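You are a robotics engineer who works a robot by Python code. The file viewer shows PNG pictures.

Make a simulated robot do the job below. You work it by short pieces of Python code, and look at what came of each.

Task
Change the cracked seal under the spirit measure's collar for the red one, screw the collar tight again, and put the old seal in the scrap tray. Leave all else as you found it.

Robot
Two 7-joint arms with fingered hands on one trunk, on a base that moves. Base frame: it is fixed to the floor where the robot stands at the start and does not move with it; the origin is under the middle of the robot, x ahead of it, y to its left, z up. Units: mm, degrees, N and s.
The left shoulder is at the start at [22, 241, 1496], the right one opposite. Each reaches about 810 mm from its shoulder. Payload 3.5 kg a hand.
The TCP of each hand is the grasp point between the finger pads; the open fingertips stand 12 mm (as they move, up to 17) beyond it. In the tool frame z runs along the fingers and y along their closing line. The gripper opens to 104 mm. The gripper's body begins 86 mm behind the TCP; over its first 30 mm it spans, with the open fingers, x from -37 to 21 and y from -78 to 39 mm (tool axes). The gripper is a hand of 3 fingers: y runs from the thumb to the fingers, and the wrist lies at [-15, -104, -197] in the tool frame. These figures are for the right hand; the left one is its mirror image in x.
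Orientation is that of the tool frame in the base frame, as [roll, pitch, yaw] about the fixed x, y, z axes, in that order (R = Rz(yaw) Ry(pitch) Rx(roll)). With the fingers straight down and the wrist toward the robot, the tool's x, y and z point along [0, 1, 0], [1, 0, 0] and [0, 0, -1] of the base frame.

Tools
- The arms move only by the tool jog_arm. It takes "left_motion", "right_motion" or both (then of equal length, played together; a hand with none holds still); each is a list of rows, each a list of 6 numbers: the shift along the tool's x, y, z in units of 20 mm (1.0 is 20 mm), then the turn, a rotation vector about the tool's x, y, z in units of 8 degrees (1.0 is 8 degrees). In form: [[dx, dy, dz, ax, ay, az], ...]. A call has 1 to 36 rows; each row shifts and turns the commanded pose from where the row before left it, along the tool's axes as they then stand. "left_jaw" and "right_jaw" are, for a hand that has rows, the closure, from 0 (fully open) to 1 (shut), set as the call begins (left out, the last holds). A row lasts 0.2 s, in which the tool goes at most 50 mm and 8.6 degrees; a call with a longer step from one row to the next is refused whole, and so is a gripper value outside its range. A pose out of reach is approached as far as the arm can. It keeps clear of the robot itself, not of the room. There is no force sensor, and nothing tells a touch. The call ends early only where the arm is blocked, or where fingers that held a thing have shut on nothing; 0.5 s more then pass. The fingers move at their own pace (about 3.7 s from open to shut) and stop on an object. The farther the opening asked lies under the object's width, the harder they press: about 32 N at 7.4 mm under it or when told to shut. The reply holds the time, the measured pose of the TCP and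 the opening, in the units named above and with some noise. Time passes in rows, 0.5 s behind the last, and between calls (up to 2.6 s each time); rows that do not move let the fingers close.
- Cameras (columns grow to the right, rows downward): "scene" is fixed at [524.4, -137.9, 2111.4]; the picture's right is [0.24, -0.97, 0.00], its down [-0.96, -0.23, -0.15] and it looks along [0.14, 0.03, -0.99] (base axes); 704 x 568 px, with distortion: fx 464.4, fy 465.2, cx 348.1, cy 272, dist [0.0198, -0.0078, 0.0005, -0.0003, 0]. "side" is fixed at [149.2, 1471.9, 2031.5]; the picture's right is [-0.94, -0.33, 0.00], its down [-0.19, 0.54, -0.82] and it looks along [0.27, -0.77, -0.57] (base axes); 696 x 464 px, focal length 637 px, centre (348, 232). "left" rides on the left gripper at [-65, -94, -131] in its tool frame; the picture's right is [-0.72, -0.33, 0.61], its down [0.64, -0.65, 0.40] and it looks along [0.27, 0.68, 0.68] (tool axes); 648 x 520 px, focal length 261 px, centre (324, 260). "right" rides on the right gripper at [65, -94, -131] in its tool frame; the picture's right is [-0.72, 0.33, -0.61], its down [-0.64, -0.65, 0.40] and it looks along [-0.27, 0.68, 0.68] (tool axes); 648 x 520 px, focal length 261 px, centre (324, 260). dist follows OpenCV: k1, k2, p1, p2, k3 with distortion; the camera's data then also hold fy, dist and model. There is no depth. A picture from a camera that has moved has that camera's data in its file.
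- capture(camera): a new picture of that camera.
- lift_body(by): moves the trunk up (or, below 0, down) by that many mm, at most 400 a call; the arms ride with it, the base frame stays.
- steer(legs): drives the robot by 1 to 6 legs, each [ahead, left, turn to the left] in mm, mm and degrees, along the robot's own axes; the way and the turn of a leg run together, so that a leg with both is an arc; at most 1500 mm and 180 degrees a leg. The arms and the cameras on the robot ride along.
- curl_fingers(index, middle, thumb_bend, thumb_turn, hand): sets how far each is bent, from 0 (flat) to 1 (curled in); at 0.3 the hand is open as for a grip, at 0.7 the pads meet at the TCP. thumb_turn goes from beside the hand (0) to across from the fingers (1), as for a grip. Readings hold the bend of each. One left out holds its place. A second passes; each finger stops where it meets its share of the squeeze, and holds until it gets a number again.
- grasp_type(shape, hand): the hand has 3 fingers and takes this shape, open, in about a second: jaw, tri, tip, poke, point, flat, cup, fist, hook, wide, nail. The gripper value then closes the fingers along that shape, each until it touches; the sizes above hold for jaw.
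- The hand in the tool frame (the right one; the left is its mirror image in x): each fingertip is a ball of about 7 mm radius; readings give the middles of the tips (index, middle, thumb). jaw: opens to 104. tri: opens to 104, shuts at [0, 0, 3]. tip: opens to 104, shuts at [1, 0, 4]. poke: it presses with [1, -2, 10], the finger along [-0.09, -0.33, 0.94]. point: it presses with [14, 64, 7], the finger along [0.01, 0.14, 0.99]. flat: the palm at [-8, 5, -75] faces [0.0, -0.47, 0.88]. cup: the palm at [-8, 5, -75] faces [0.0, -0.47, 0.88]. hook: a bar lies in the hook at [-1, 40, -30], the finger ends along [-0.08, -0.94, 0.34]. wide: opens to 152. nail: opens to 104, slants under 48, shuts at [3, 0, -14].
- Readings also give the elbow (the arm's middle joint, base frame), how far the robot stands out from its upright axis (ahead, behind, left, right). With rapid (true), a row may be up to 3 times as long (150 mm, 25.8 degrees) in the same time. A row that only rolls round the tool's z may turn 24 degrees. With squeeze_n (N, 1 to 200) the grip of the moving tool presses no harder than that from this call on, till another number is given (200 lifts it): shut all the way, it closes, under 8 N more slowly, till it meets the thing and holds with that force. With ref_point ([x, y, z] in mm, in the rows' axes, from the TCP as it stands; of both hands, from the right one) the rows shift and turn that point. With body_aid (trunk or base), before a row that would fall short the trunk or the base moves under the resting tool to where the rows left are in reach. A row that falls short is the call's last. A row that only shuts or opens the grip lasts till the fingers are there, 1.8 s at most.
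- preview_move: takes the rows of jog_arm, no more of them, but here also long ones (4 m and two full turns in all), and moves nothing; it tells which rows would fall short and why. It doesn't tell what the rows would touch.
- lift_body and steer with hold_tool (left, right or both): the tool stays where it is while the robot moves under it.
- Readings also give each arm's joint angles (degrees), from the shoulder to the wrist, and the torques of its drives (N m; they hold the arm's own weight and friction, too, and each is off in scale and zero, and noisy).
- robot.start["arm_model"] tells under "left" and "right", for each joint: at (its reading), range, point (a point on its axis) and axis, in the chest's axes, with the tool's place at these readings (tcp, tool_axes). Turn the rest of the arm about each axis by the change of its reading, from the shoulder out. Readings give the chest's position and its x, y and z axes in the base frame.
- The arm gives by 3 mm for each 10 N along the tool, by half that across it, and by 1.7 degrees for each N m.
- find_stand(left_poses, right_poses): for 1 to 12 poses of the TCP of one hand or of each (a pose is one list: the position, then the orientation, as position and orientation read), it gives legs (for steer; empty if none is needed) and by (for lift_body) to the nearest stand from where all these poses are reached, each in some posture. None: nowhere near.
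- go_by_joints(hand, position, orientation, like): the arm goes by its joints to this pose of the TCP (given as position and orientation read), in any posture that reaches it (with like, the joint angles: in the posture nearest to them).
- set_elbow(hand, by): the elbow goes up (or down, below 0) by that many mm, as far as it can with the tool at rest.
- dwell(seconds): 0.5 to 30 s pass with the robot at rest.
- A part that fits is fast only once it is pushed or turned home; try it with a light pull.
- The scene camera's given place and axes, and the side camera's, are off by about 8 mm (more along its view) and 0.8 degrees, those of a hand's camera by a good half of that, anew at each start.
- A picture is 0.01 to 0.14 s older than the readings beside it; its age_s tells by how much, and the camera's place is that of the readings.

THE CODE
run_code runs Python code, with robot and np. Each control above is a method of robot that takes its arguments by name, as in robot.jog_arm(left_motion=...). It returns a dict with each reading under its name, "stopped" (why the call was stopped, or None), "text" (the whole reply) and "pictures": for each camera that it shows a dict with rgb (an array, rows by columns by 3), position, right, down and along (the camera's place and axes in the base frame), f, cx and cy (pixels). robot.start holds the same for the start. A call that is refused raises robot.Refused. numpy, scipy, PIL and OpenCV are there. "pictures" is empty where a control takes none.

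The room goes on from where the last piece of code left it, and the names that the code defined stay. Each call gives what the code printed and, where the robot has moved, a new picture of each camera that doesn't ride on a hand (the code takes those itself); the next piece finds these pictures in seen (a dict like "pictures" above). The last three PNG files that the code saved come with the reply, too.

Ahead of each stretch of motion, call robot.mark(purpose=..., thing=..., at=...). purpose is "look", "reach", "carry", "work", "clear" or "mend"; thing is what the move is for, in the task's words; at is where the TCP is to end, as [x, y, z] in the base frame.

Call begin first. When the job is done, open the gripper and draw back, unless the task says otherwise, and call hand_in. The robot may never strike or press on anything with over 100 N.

Request:
begin()

```text
The code runs in /workdir/runs/start0.
time_s: 0.0
left_position: [342.6, -49.7, 1145.1]
left_orientation: [180.0, 0.0, 90.0]
left_finger_gap: 103.7
left_shape: jaw
left_bend: [0.3, 0.3, 0.3, 0.97]
left_fingertips: [[-5.3, 58.2, 2.5], [10.6, 59.3, 3.6], [-0.1, -59.5, 2.0]]
left_joint angles: [17.6, -5.4, -57.6, 109.4, -20.0, -102.2, 51.1]
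left_joint torques: [6.6, -4.73, 0.67, 3.8, -0.54, 0.53, 0.01]
left_elbow: [127.5, 190.6, 1214.9]
right_position: [342.9, -393.1, 1063.1]
right_orientation: [179.9, 0.0, 90.1]
right_finger_gap: 103.8
right_shape: jaw
right_bend: [0.3, 0.3, 0.3, 0.97]
right_fingertips: [[6.5, 57.5, 3.0], [-11.4, 59.0, 3.7], [-0.1, -58.7, 1.8]]
right_joint angles: [-23.4, 46.4, 4.4, 115.1, 32.3, -51.6, 19.3]
right_joint torques: [2.76, 7.36, 4.1, 3.59, -0.14, 0.64, 0.05]
right_elbow: [-35.7, -462.9, 1298.1]
trunk travel left (down, up): [-590.0, 164.0]
robot x, y, heading: [0.4, -1.3, 0.1]
stands out: [419.0, 240.0, 299.0, 533.0]
chest position: [1.8, 1.0, 1496.2]
chest axes: [[1.0, 0.0, -0.0065], [0.0, 1.0, 0.0], [0.0065, 0.0, 1.0]]
at 0 s; pictures: scene, side
```

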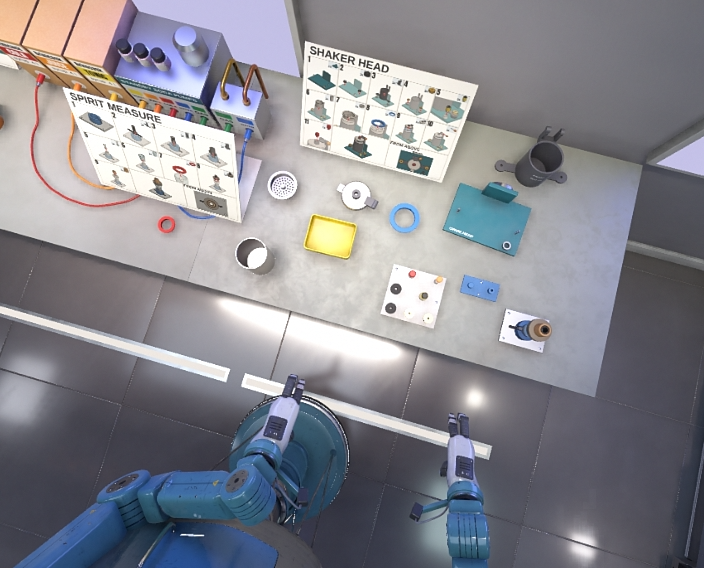

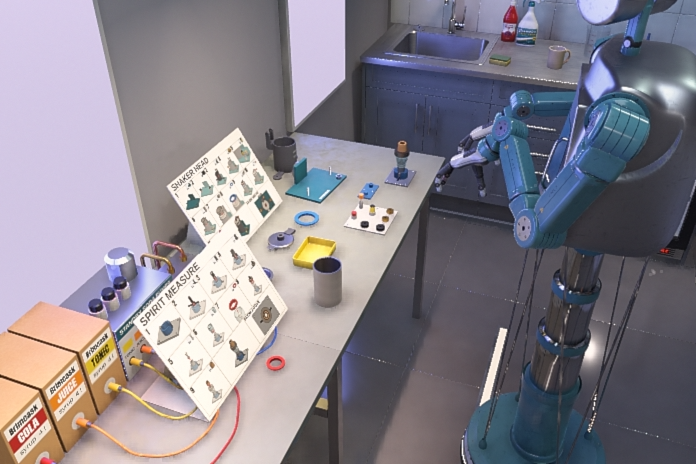

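```python
from PIL import Image
import cv2, json
print(robot.start.keys())
P=robot.start['pictures']
for k,v in P.items():
    print(k,{a:b for a,b in v.items() if a!='rgb'})
print(robot.start['arm_model'])
def crop(p,box,s,name):
    im=Image.fromarray(p['rgb'] if isinstance(p,dict) else p).crop(box)
    im=im.resize((int(im.width*s),int(im.height*s)),Image.LANCZOS); im.save(name)
crop(P['scene'],(50,70,270,240),5,'a.png')
crop(P['scene'],(370,240,570,370),6,'b.png')
crop(P['side'],(330,120,450,250),8,'c.png')
```

```text
dict_keys(['stopped', 'text', 'time_s', 'left_position', 'left_orientation', 'left_finger_gap', 'left_shape', 'left_bend', 'left_fingertips', 'left_joint angles', 'left_joint torques', 'left_elbow', 'right_position', 'right_orientation', 'right_finger_gap', 'right_shape', 'right_bend', 'right_fingertips', 'right_joint angles', 'right_joint torques', 'right_elbow', 'trunk travel left (down, up)', 'robot x, y, heading', 'stands out', 'chest position', 'chest axes', 'pictures', 'arm_model'])
scene {'position': array([ 524.4, -137.9, 2111.4]), 'right': array([ 0.2371, -0.9715,  0.    ]), 'down': array([-0.9612, -0.2346, -0.1454]), 'along': array([ 0.1413,  0.0345, -0.9894]), 'f': 464.4, 'cx': 348.1, 'cy': 272.0, 'fy': 465.2, 'dist': array([ 0.0198, -0.0078,  0.0005, -0.0003,  0.    ]), 'model': 'radial', 'age_s': 0.058}
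right {'position': array([ 248.7, -327.3, 1194.3]), 'right': array([ 0.3274, -0.719 ,  0.6131]), 'down': array([-0.6533, -0.641 , -0.4029]), 'along': array([ 0.6827, -0.2687, -0.6795]), 'f': 260.6, 'cx': 324.0, 'cy': 260.0, 'age_s': 0.021}
left {'position': array([ 250.1, -115.7, 1274.6]), 'right': array([-0.3242, -0.719 , -0.6149]), 'down': array([-0.6538,  0.64  , -0.4037]), 'along': array([ 0.6838,  0.2711, -0.6774]), 'f': 260.6, 'cx': 324.0, 'cy': 260.0, 'age_s': 0.031}
side {'position': array([ 149.2, 1471.9, 2031.5]), 'right': array([-0.9437, -0.3309,  0.    ]), 'down': array([-0.1898,  0.5413, -0.8192]), 'along': array([ 0.2711, -0.773 , -0.5736]), 'f': 637.4, 'cx': 348.0, 'cy': 232.0, 'age_s': 0.067}
{'left': {'at': [17.55, -5.39, -57.59, 109.44, -19.98, -102.22, 51.14], 'range': [[-66.0, 170.0], [-23.0, 147.0], [-147.0, 147.0], [2.0, 144.0], [-164.0, 164.0], [-115.0, 115.0], [-172.0, 172.0]], 'point': [[20.0, 173.5, 0.0], [20.0, 240.5, 0.0], [47.2, 232.0, -85.9], [124.5, 188.0, -279.5], [169.4, 109.6, -254.8], [237.4, -34.5, -152.7], [270.8, -34.5, -196.4]], 'axis': [[0.0, -1.0, 0.0], [0.9534, 0.0, 0.3016], [-0.3002, 0.094, 0.9492], [-0.8201, -0.5336, -0.2066], [-0.3594, 0.7613, -0.5397], [-0.6186, -0.6274, -0.473], [-0.6068, -0.0009, 0.7949]], 'slides': [False, False, False, False, False, False, False], 'tcp': [343.1, -49.4, -349.3], 'tool_axes': [[-0.0005, 1.0, 0.0008], [1.0, 0.0005, 0.0062], [0.0062, 0.0008, -1.0]]}, 'right': {'at': [-23.4, 46.42, 4.36, 115.05, 32.32, -51.58, 19.26], 'range': [[-66.0, 170.0], [-23.0, 147.0], [-147.0, 147.0], [2.0, 144.0], [-164.0, 164.0], [-115.0, 115.0], [-172.0, 172.0]], 'point': [[20.0, -173.5, 0.0], [20.0, -240.5, 0.0], [-4.8, -306.1, -57.2], [-35.7, -460.5, -200.7], [54.6, -456.9, -225.4], [237.2, -407.8, -234.0], [270.6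, -407.8, -277.7]], 'axis': [[0.0, -1.0, 0.0], [-0.9177, 0.0, 0.3972], [-0.2738, -0.7244, -0.6327], [0.2172, -0.6874, 0.6931], [0.9647, 0.2593, -0.0451], [0.263, -0.9436, 0.201], [0.6069, -0.0001, -0.7948]], 'slides': [False, False, False, False, False, False, False], 'tcp': [342.9, -392.8, -430.6], 'tool_axes': [[-0.0009, 1.0, -0.0009], [1.0, 0.0009, 0.0064], [0.0064, -0.0009, -1.0]]}}
at 0 s; pictures: a.png, b.png, c.png
```

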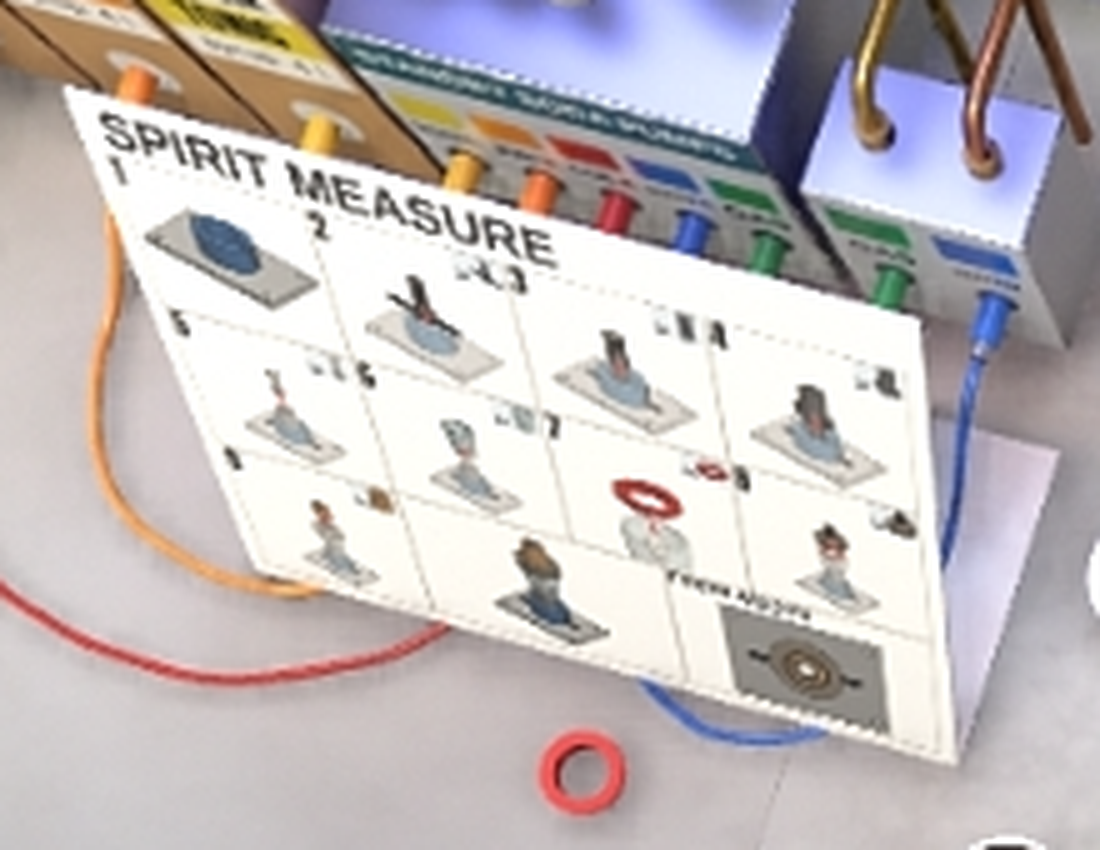

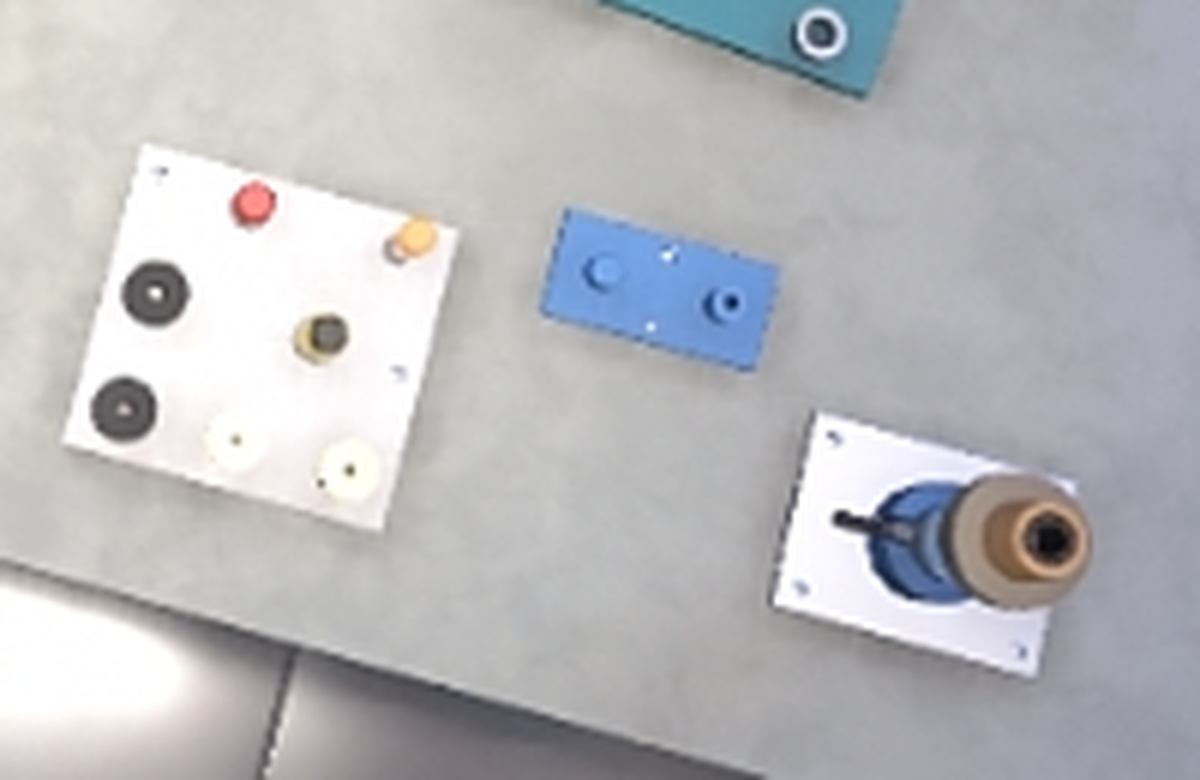

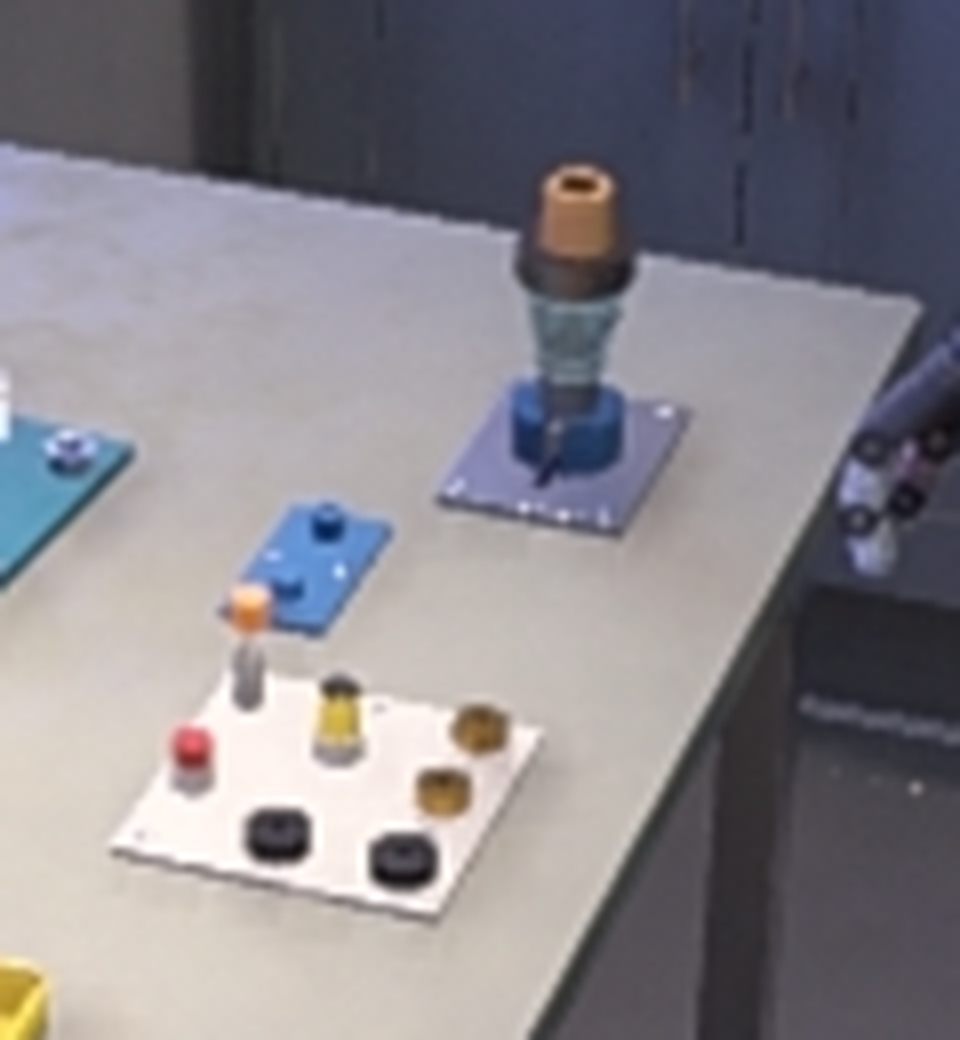

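```python
def cap(cam,n=1):
    ims=[]
    for i in range(n):
        r=robot.capture(camera=cam); p=r['pictures'][cam]; ims.append(p['rgb'].astype(np.float32))
    p=dict(p); p['rgb']=np.clip(np.mean(ims,0),0,255).astype(np.uint8); p['r']=r
    return p
S=cap('scene',6); D=cap('side',6)
print(S['r']['text'])
crop(D,(125,225,300,425),6,'a.png')
crop(P['right'],(0,0,648,520),2,'b.png')
crop(P['left'],(0,0,648,520),2,'c.png')
```

```text
taken
at 0 s; pictures: a.png, b.png, c.png
```

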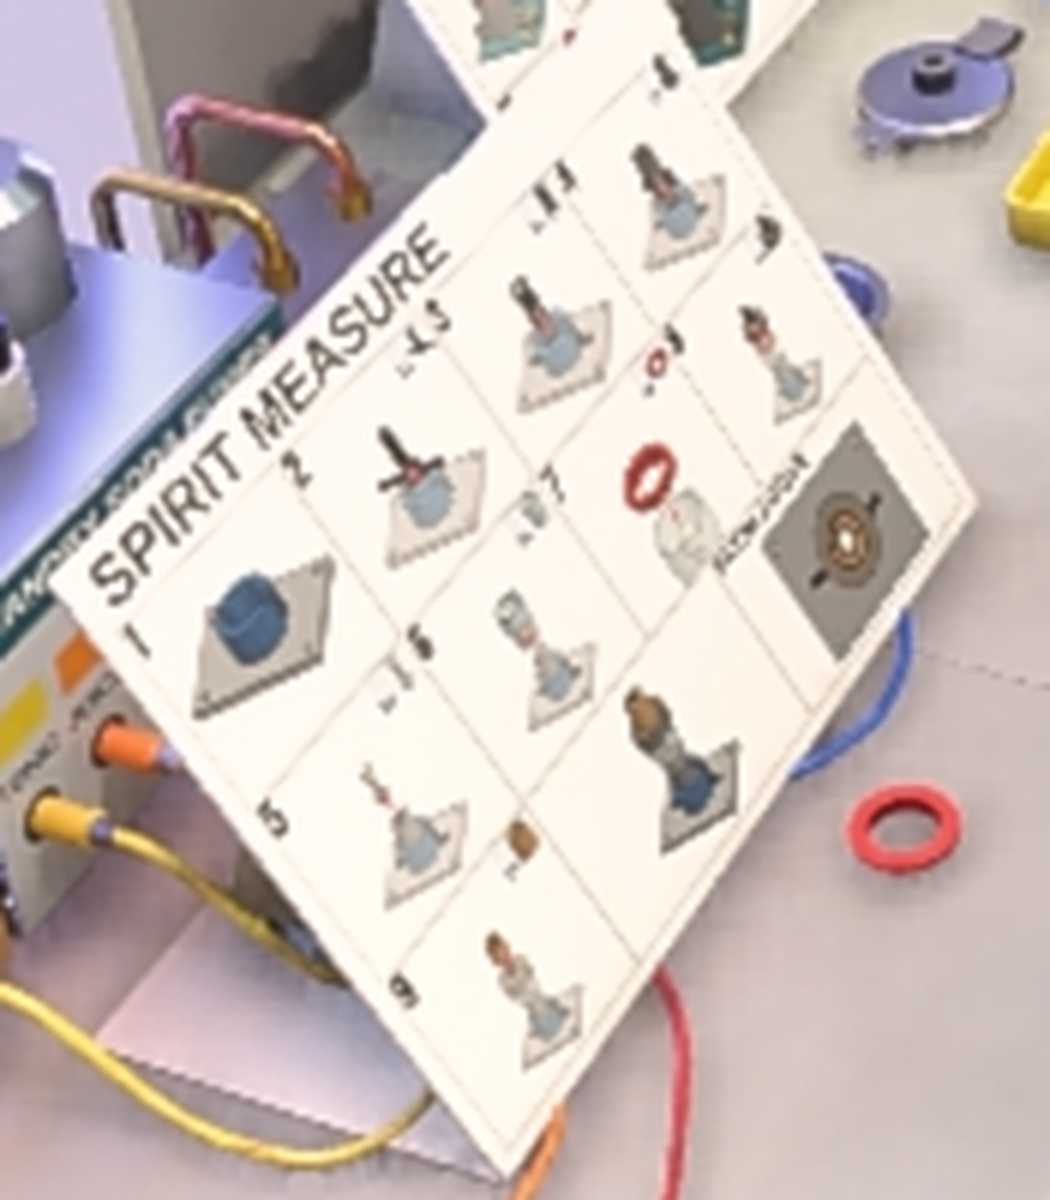

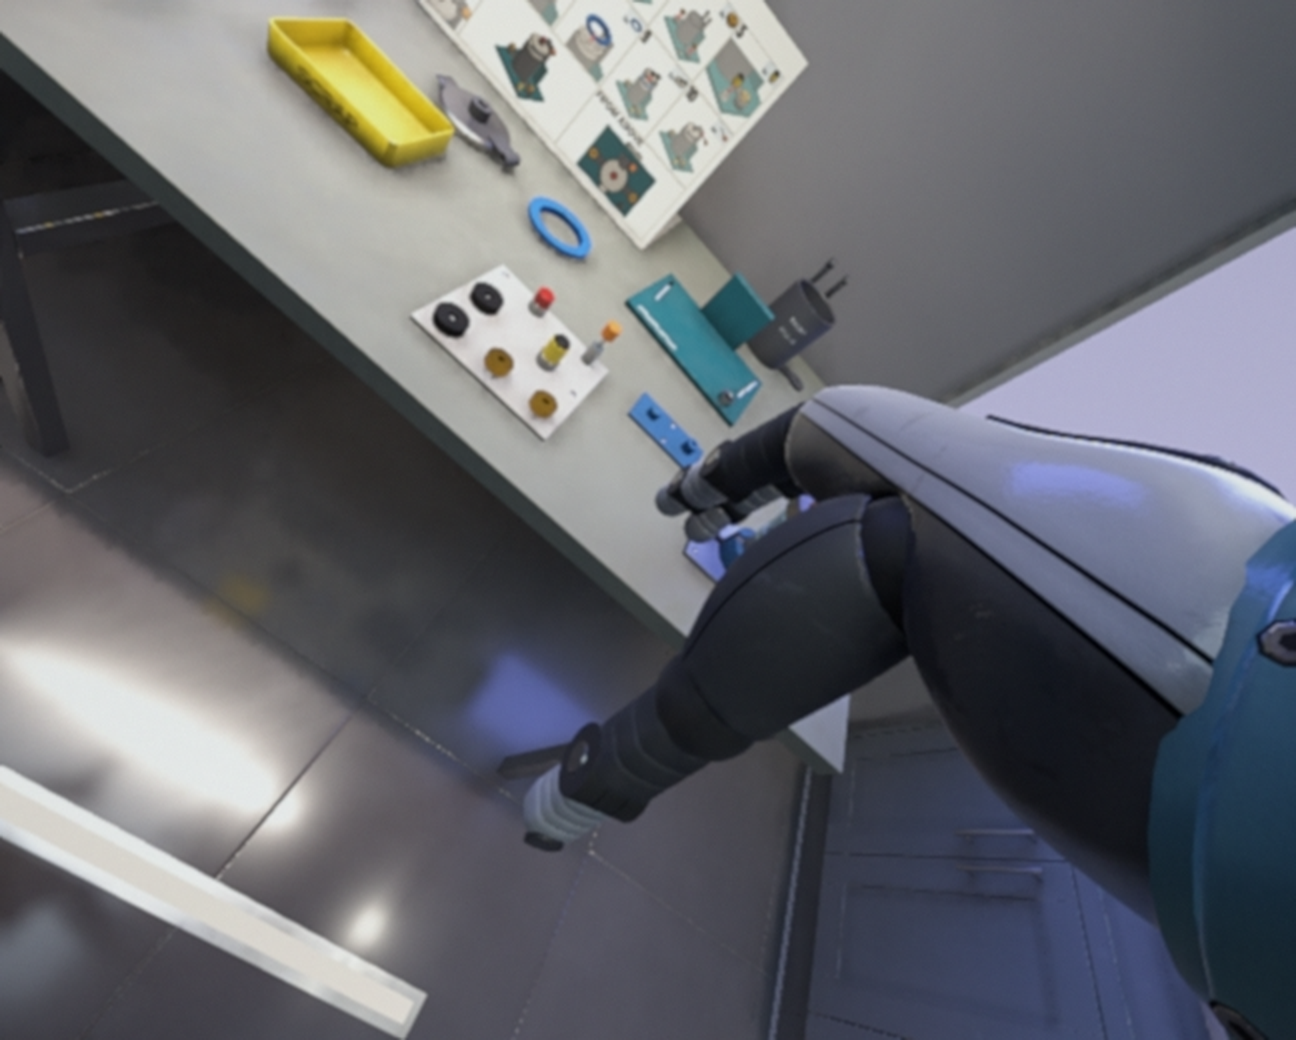

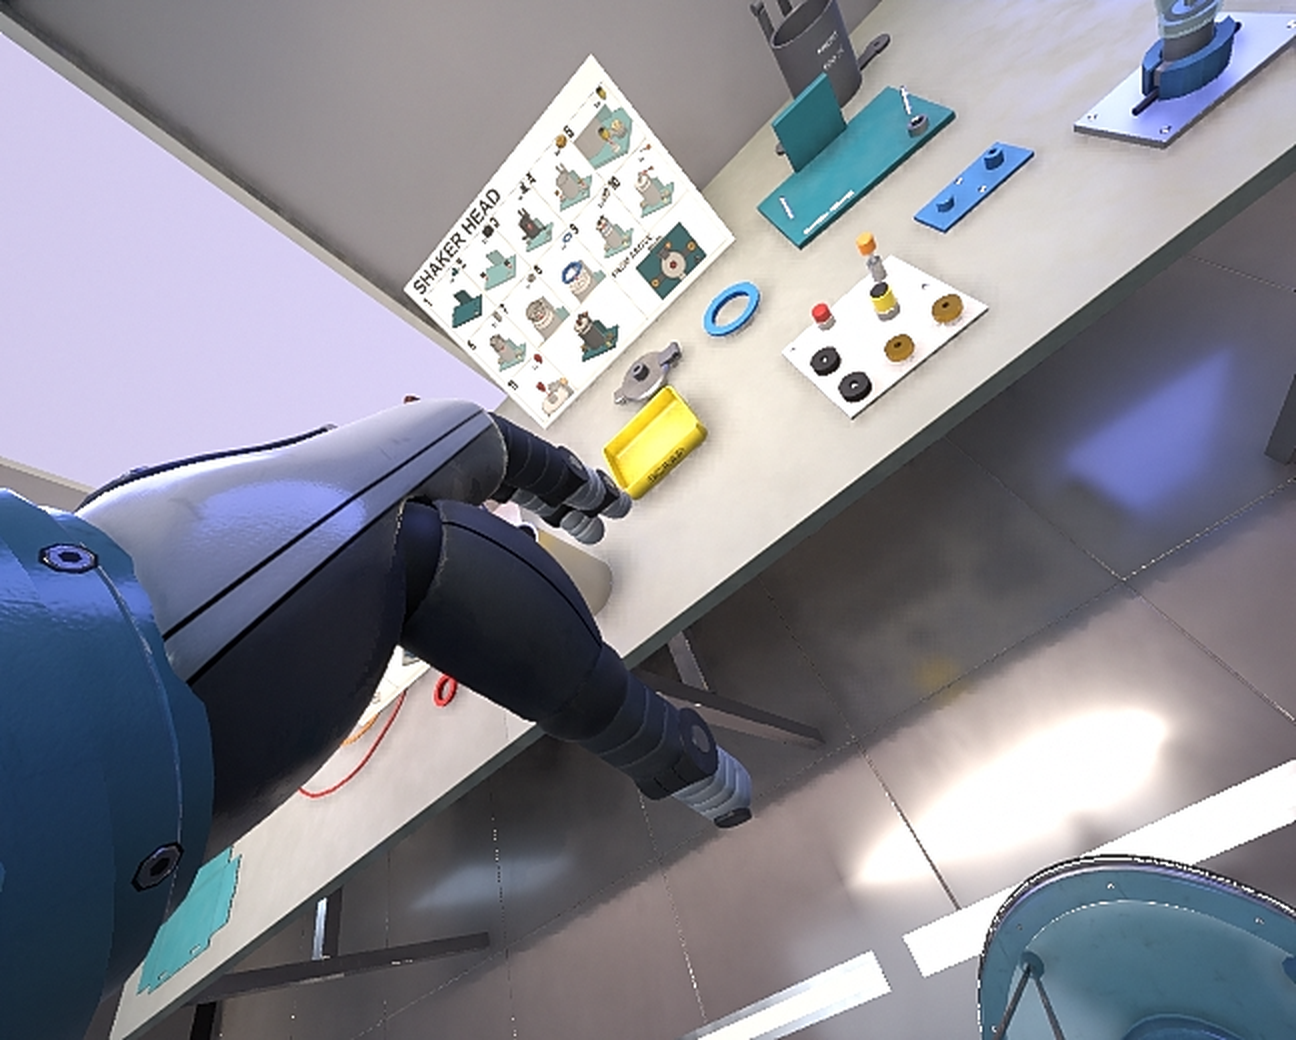

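```python
L0=cap('left',6); R0=cap('right',6)
from PIL import ImageDraw
def gcrop(p,box,s,name,step=10,pts=None):
    im=Image.fromarray(p['rgb']).crop(box)
    im=im.resize((int(im.width*s),int(im.height*s)),Image.BICUBIC)
    d=ImageDraw.Draw(im)
    for x in range((box[0]//step+1)*step,box[2],step):
        X=(x-box[0]+0.5)*s; d.line([(X,0),(X,8)],fill=(255,0,0)); d.text((X-8,10),str(x),fill=(255,0,0))
        for y in range((box[1]//step+1)*step,box[3],step):
            Y=(y-box[1]+0.5)*s; d.ellipse([X-1,Y-1,X+1,Y+1],fill=(255,0,255))
    for y in range((box[1]//step+1)*step,box[3],step):
        Y=(y-box[1]+0.5)*s; d.line([(0,Y),(8,Y)],fill=(255,0,0)); d.text((10,Y-5),str(y),fill=(255,0,0))
    if pts is not None:
        for q in pts:
            X=(q[0]-box[0]+0.5)*s;Y=(q[1]-box[1]+0.5)*s; d.ellipse([X-1.5,Y-1.5,X+1.5,Y+1.5],fill=(0,255,0))
    if name: im.save(name)
    return im
gcrop(S,(370,170,570,370),6,'a.png')
gcrop(D,(270,120,450,280),7,'b.png')
gcrop(L0,(370,0,648,220),5,'c.png')
```

```text
at 0 s; pictures: a.png, b.png, c.png
```

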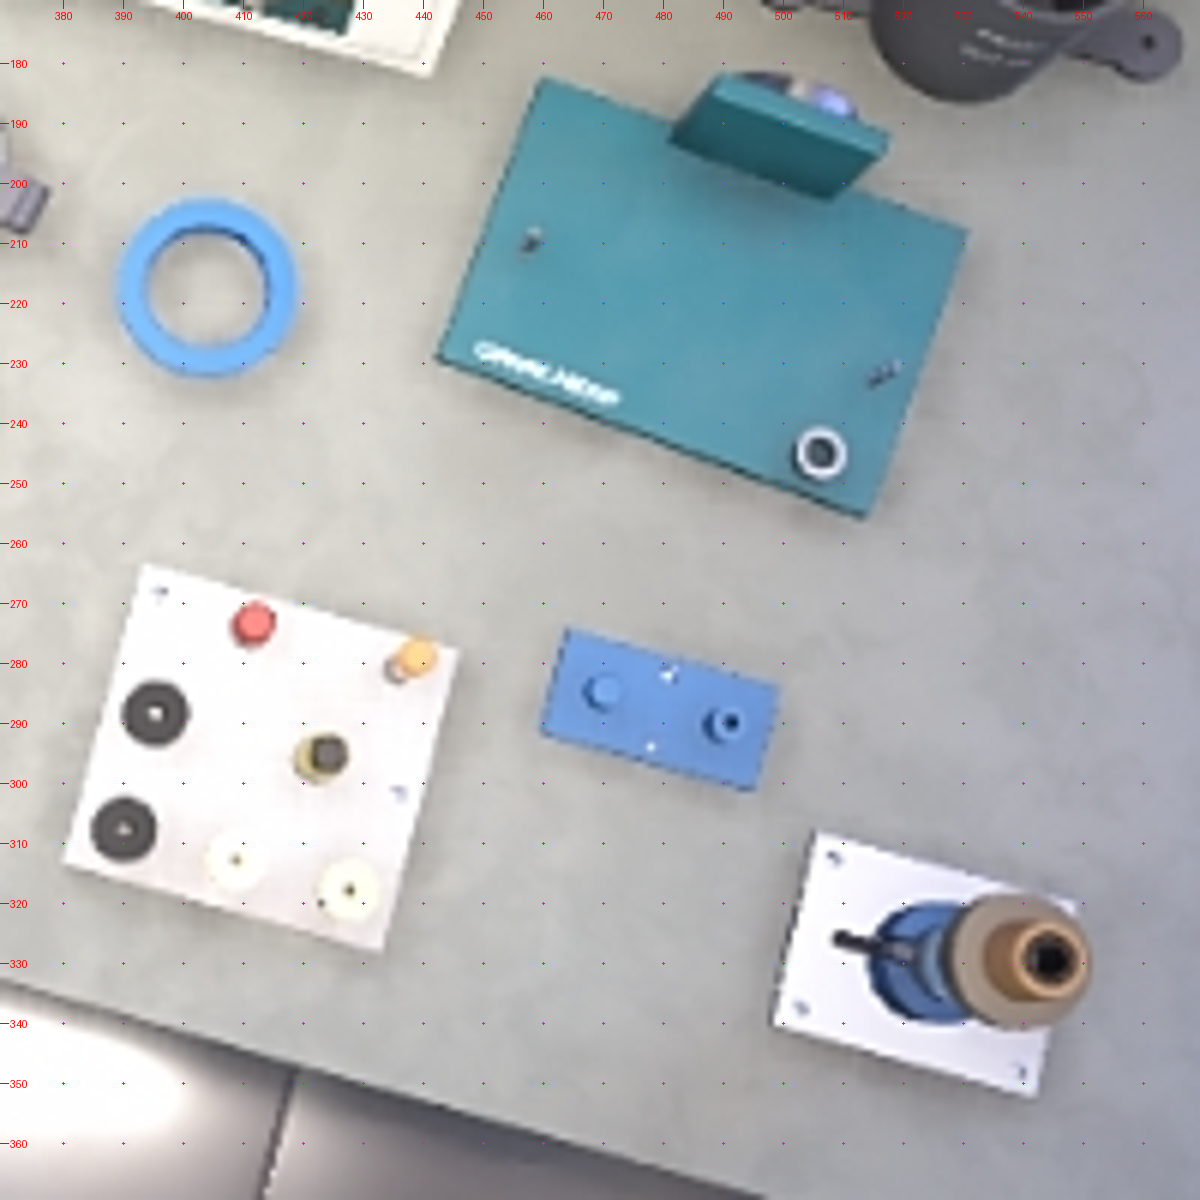

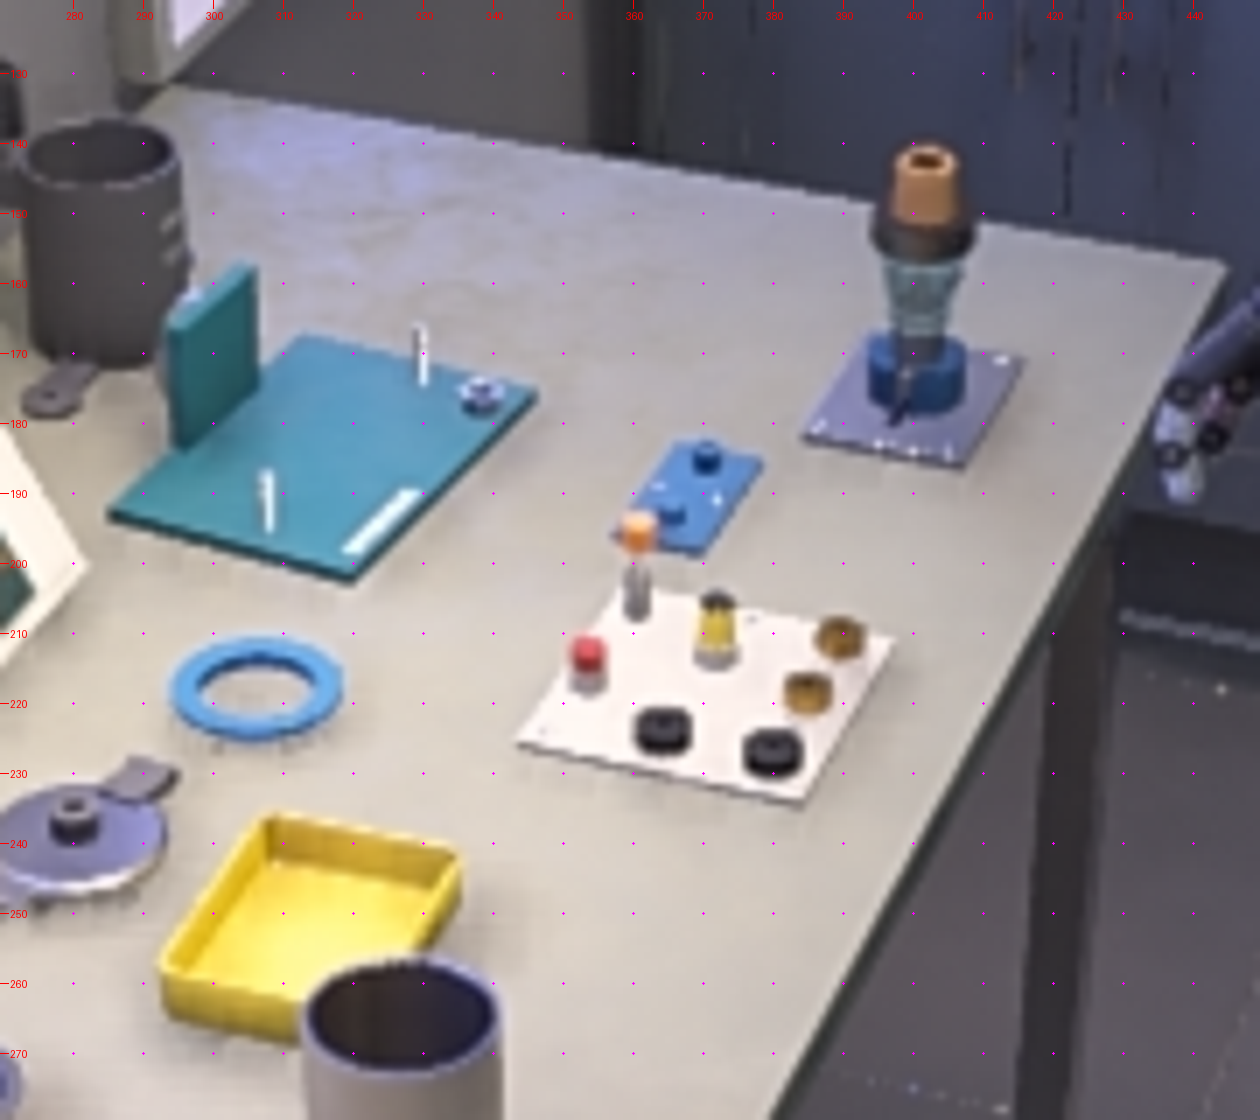

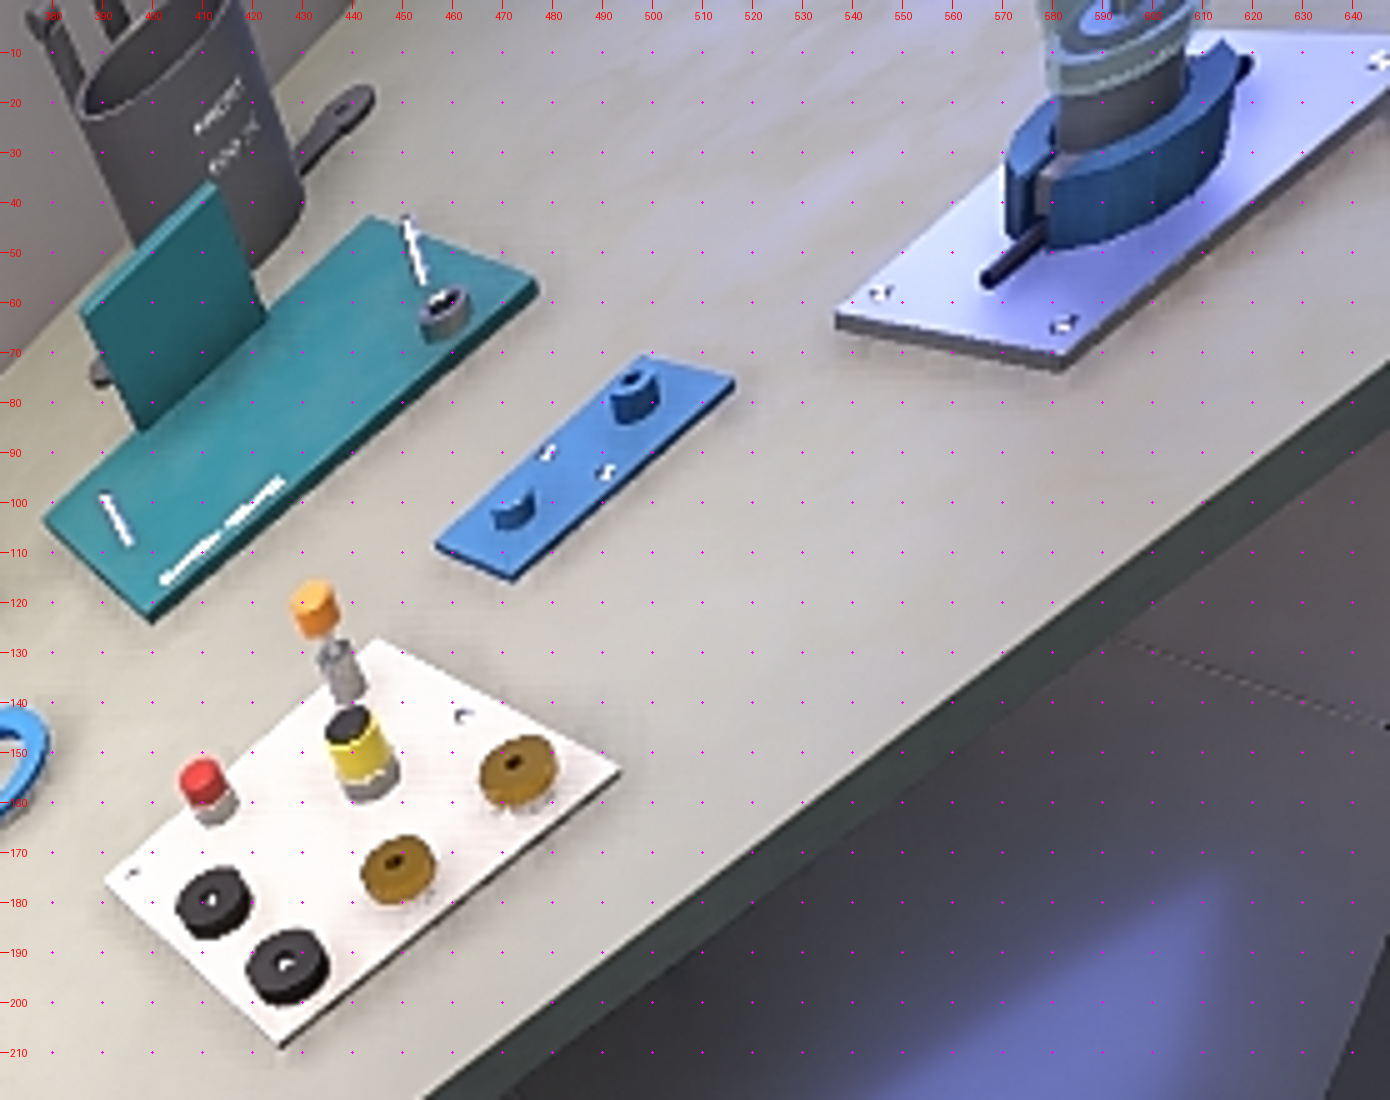

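```python
gcrop(R0,(190,90,400,300),6,'a.png')
gcrop(S,(140,160,380,290),6,'b.png')
im1=gcrop(L0,(200,320,250,370),10,None); im2=gcrop(D,(250,340,300,390),10,None); im3=gcrop(L0,(290,130,390,260),5,None); im4=gcrop(R0,(120,0,270,100),5,None)
W=Image.new('RGB',(1300,1200)); W.paste(im1,(0,0)); W.paste(im2,(500,0)); W.paste(im3,(0,500)); W.paste(im4,(500,500)); W.save('c.png')
```

```text
at 0 s; pictures: a.png, b.png, c.png
```

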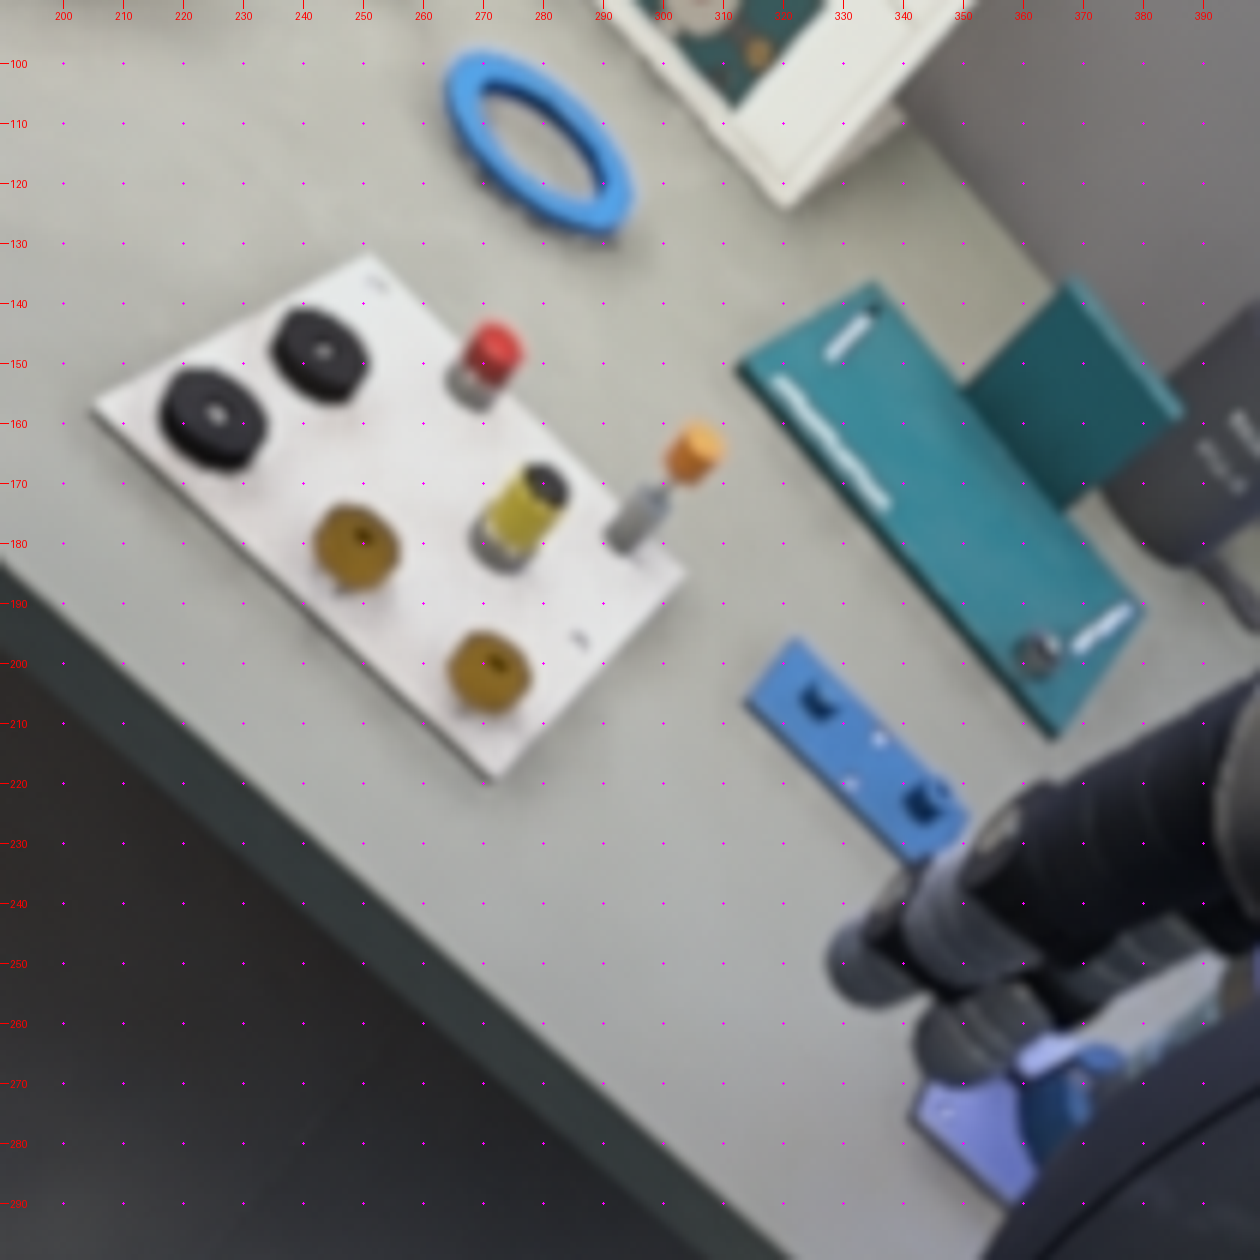

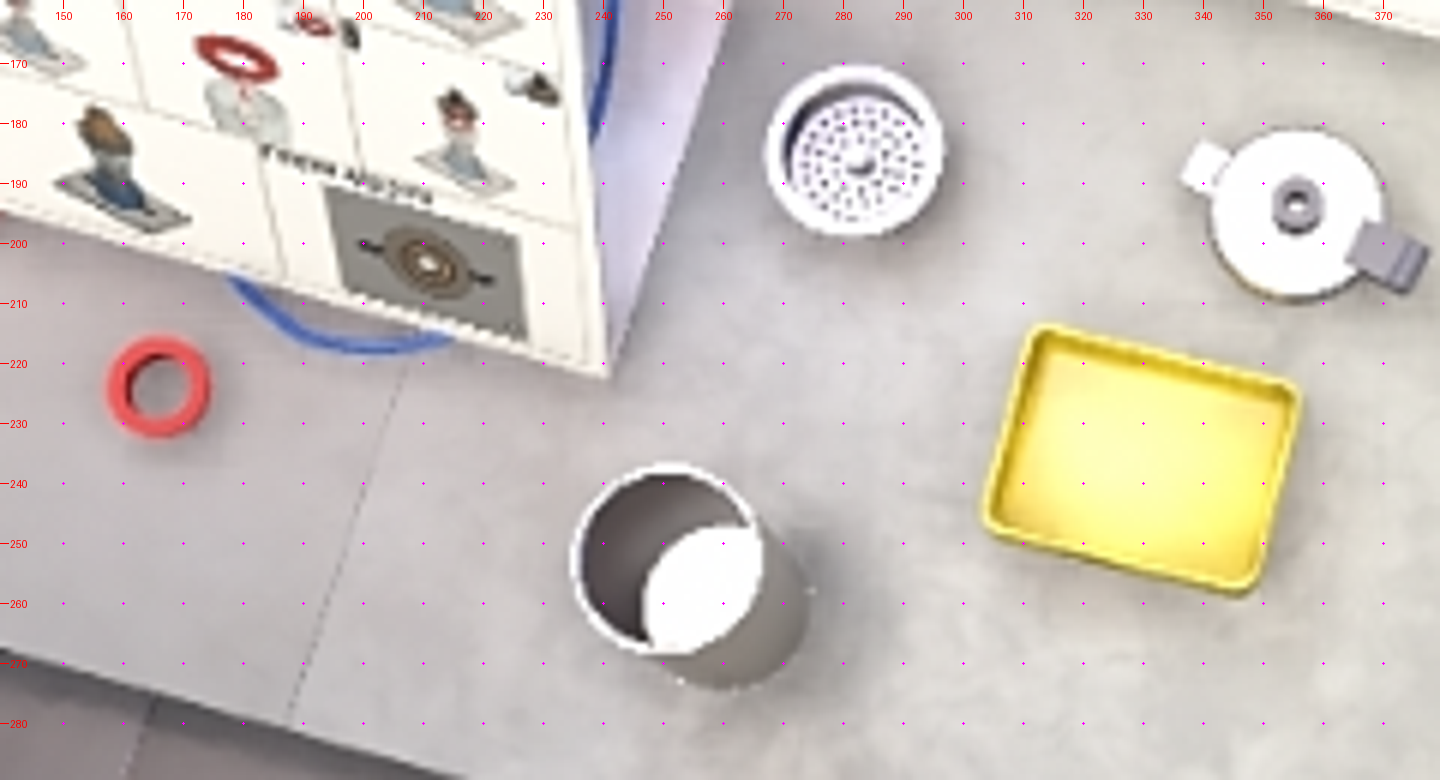

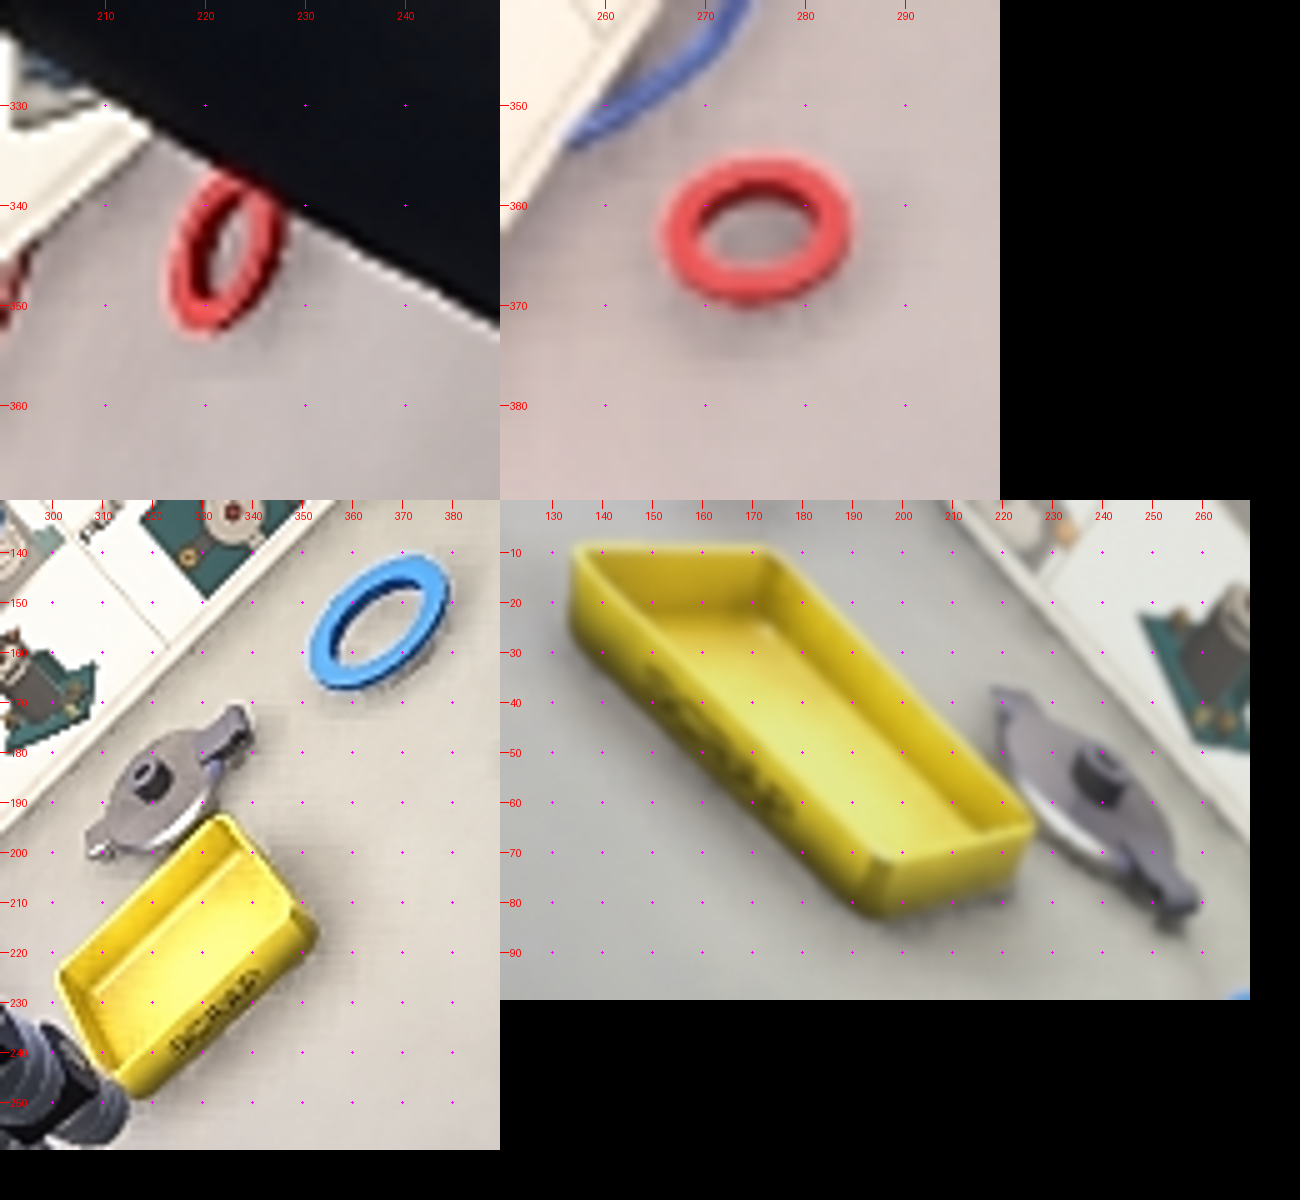

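```python
from scipy.spatial.transform import Rotation as Rot
from scipy.optimize import least_squares
np.set_printoptions(precision=1,suppress=True,linewidth=160)
def camR(p): 
    M=np.array([p['right'],p['down'],p['along']]).T
    u,_,vt=np.linalg.svd(M); return u@vt
CAL={k:np.zeros(6) for k in ['scene','side','left','right']}
def pose(p,cal=None,dv=None):
    c=CAL[p['cam']] if cal is None else cal
    R=camR(p); t=np.array(p['position'])+R@c[:3]; R=R@Rot.from_rotvec(np.radians(c[3:])).as_matrix()
    dv=p.get('dv') if dv is None else dv
    if dv is not None:
        t=t+dv[:3]; R=Rot.from_rotvec(np.radians(dv[3:])).as_matrix()@R
    return R,t
def proj(p,X,cal=None,dv=None):
    R,t=pose(p,cal,dv); q=(np.atleast_2d(X)-t)@R
    x=q[:,0]/q[:,2];y=q[:,1]/q[:,2]
    if 'dist' in p:
        k1,k2,p1,p2,k3=p['dist']; r2=x*x+y*y; f=1+k1*r2+k2*r2*r2+k3*r2**3
        x,y=x*f+2*p1*x*y+p2*(r2+2*x*x), y*f+p1*(r2+2*y*y)+2*p2*x*y
    o=np.c_[p['f']*x+p['cx']-.5,p.get('fy',p['f'])*y+p['cy']-.5]
    return o[0] if np.ndim(X)==1 else o
def ray(p,uv):
    R,t=pose(p)
    K=np.array([[p['f'],0,p['cx']-.5],[0,p.get('fy',p['f']),p['cy']-.5],[0,0,1]])
    xy=cv2.undistortPoints(np.array([[uv]],float),K,np.array(p.get('dist',np.zeros(5)),float))[0,0]
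    d=R@np.r_[xy,1]; return t,d/np.linalg.norm(d)
def onz(p,uv,z):
    t,d=ray(p,uv); return t+d*(z-t[2])/d[2]
S['cam']='scene';D['cam']='side';L0['cam']='left';R0['cam']='right'
V={'S':S,'D':D,'L0':L0,'R0':R0}
OBS=[]
def add(v,box,**kw):
    for k,(X,Y) in kw.items(): OBS.append((v,k,np.array([box[0]+X/box[2]-.5,box[1]+Y/box[2]-.5])))
add('S',(370,170,6),WA=(142,564),WB=(459,651),WC=(382,951),WD=(63,861),TA=(541,77),TB=(969,231),TC=(866,514),TD=(436,354),BA=(567,627),BB=(780,687),BC=(754,791),BD=(541,733),BS1=(669,675),BS2=(651,746),MA=(816,831),MD=(774,1023),MC=(1036,1097),K1=(156,713),K2=(124,829),cork=(1050,960),blue=(208,288),MSA=(834,857),MSD=(801,1008),MSC=(1021,1072),peg1=(605,690),peg2=(731,722))
add('D',(270,120,7),WA=(516,742),WC=(895,640),WD=(803,800),TA=(108,511),TB=(303,334),TC=(538,389),TD=(353,574),BA=(612,535),BB=(677,440),BC=(764,457),BD=(702,552),BS1=(658,486),BS2=(717,499),MA=(803,434),MD=(963,462),MC=(1026,357),cork=(926,160),blue=(257,688),lid=(74,808),MSC=(1001,360),MSA=(820,427))
add('L0',(370,0,5),WA=(104,879),WB=(377,638),WC=(621,769),WD=(281,1042),TA=(43,516),TB=(371,215),TC=(536,278),TD=(150,612),BA=(435,542),BB=(644,354),BC=(735,378),BD=(513,576),BS1=(547,453),BS2=(607,472),MA=(836,313),MD=(1061,357),K1=(212,900),K2=(286,965),MSA=(881,292),MSD=(1064,324),MSC=(1380,61),peg2=(631,379))
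add('R0',(190,90,6),WA=(371,253),WB=(688,572),WC=(495,777),WD=(92,405),TA=(875,280),TB=(1147,607),TC=(1058,735),TD=(739,362),BA=(797,636),BB=(971,817),BD=(745,699),BS1=(880,738),BS2=(850,784),MD=(911,1112),K1=(323,351),K2=(217,413),blue=(539,142))
add('S',(140,160,6),red=(159,387),lid=(1297,203))
add('L0',(200,320,10),red=(225,252)); add('D',(250,340,10),red=(258,230))
add('L0',(290,130,5),blue=(379,122),lid=(146,269)); add('R0',(120,0,5),lid=(606,262))
def tri(obs):
    A=np.zeros((3,3));b=np.zeros(3)
    for p,uv in obs:
        t,d=ray(p,uv); M=np.eye(3)-np.outer(d,d); A+=M;b+=M@t
    return np.linalg.solve(A,b)
PT={}
LEVEL=[['WA','WB','WC','WD'],['TA','TB','TC','TD'],['BA','BB','BC','BD'],['MA','MC','MD']]
def BA(verbose=True):
    names=sorted({k for _,k,_ in OBS if sum(1 for o in OBS if o[1]==k)>1})
    X0=[tri([(V[v],uv) for v,k2,uv in OBS if k2==k]) for k in names]
    cams=list(CAL)
    def un(x): return {c:x[6*i:6*i+6] for i,c in enumerate(cams)},dict(zip(names,x[24:].reshape(-1,3)))
    def f(x):
        c,X=un(x); r=[]
        for v,k,uv in OBS:
            if k in X: r+=list((proj(V[v],X[k],c[V[v]['cam']])-uv)/0.4)
        for k in cams:
            s=(5,0.5) if k in('scene','side') else (2.7,0.27)
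            r+=list(c[k][:3]/s[0])+list(c[k][3:]/s[1])
        for g in LEVEL:
            z=np.array([X[k][2] for k in g]); r+=list((z-z.mean())/0.3)
        return np.array(r)
    s=least_squares(f,np.r_[np.concatenate([CAL[c] for c in cams]),np.ravel(X0)],loss='soft_l1')
    c,X=un(s.x); CAL.update(c); PT.update(X)
    if verbose:
        print('rms',np.sqrt(np.mean(s.fun**2)))
        for k in c: print(k,np.round(c[k],2).tolist())
        for k in X: print(k,X[k])
BA()
```

```text
rms 0.5523581037126837
scene [0.22, 1.74, -2.12, -0.39, -0.86, -0.15]
side [1.35, -1.61, -0.27, 0.41, 0.09, 0.3]
left [0.64, 0.1, -2.83, -0.03, 0.52, 0.23]
right [-1.53, -2.33, 6.61, -0.06, 0.05, -0.15]
BA [ 761.4 -391.4  837.3]
BB [ 757.8 -491.3  837.3]
BC [ 709.  -488.8  837.4]
BD [ 711.3 -389.5  837.3]
BS1 [ 751.5 -440.6  838.6]
BS2 [ 717.9 -439.7  838.2]
K1 [ 676.7 -215.7  847.6]
K2 [ 621.9 -213.7  847.9]
MA [ 696.7 -519.5  839. ]
MC [ 604.4 -636.5  839. ]
MD [ 608.3 -516.5  839. ]
MSA [ 688.  -529.3  839.8]
MSC [ 615.3 -626.7  840.1]
MSD [ 617.9 -527.4  839.8]
TA [1013.9 -324.7  840.7]
TB [ 987.7 -532.2  840.7]
TC [ 844.3 -512.7  840.7]
TD [ 870.5 -306.6  840.7]
WA [ 744.2 -195.1  838.3]
WB [ 739.6 -344.7  838.3]
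WC [ 596.3 -339.9  838.2]
WD [ 600.5 -191.2  838.3]
blue [ 877.1 -194.3  840.1]
cork [ 650.2 -577.   979.5]
lid [907.2 -47.5 859.6]
peg2 [ 734.8 -468.   851.8]
red [698.8 451.8 841.3]
at 0 s; pictures: none, as the robot has not moved
```

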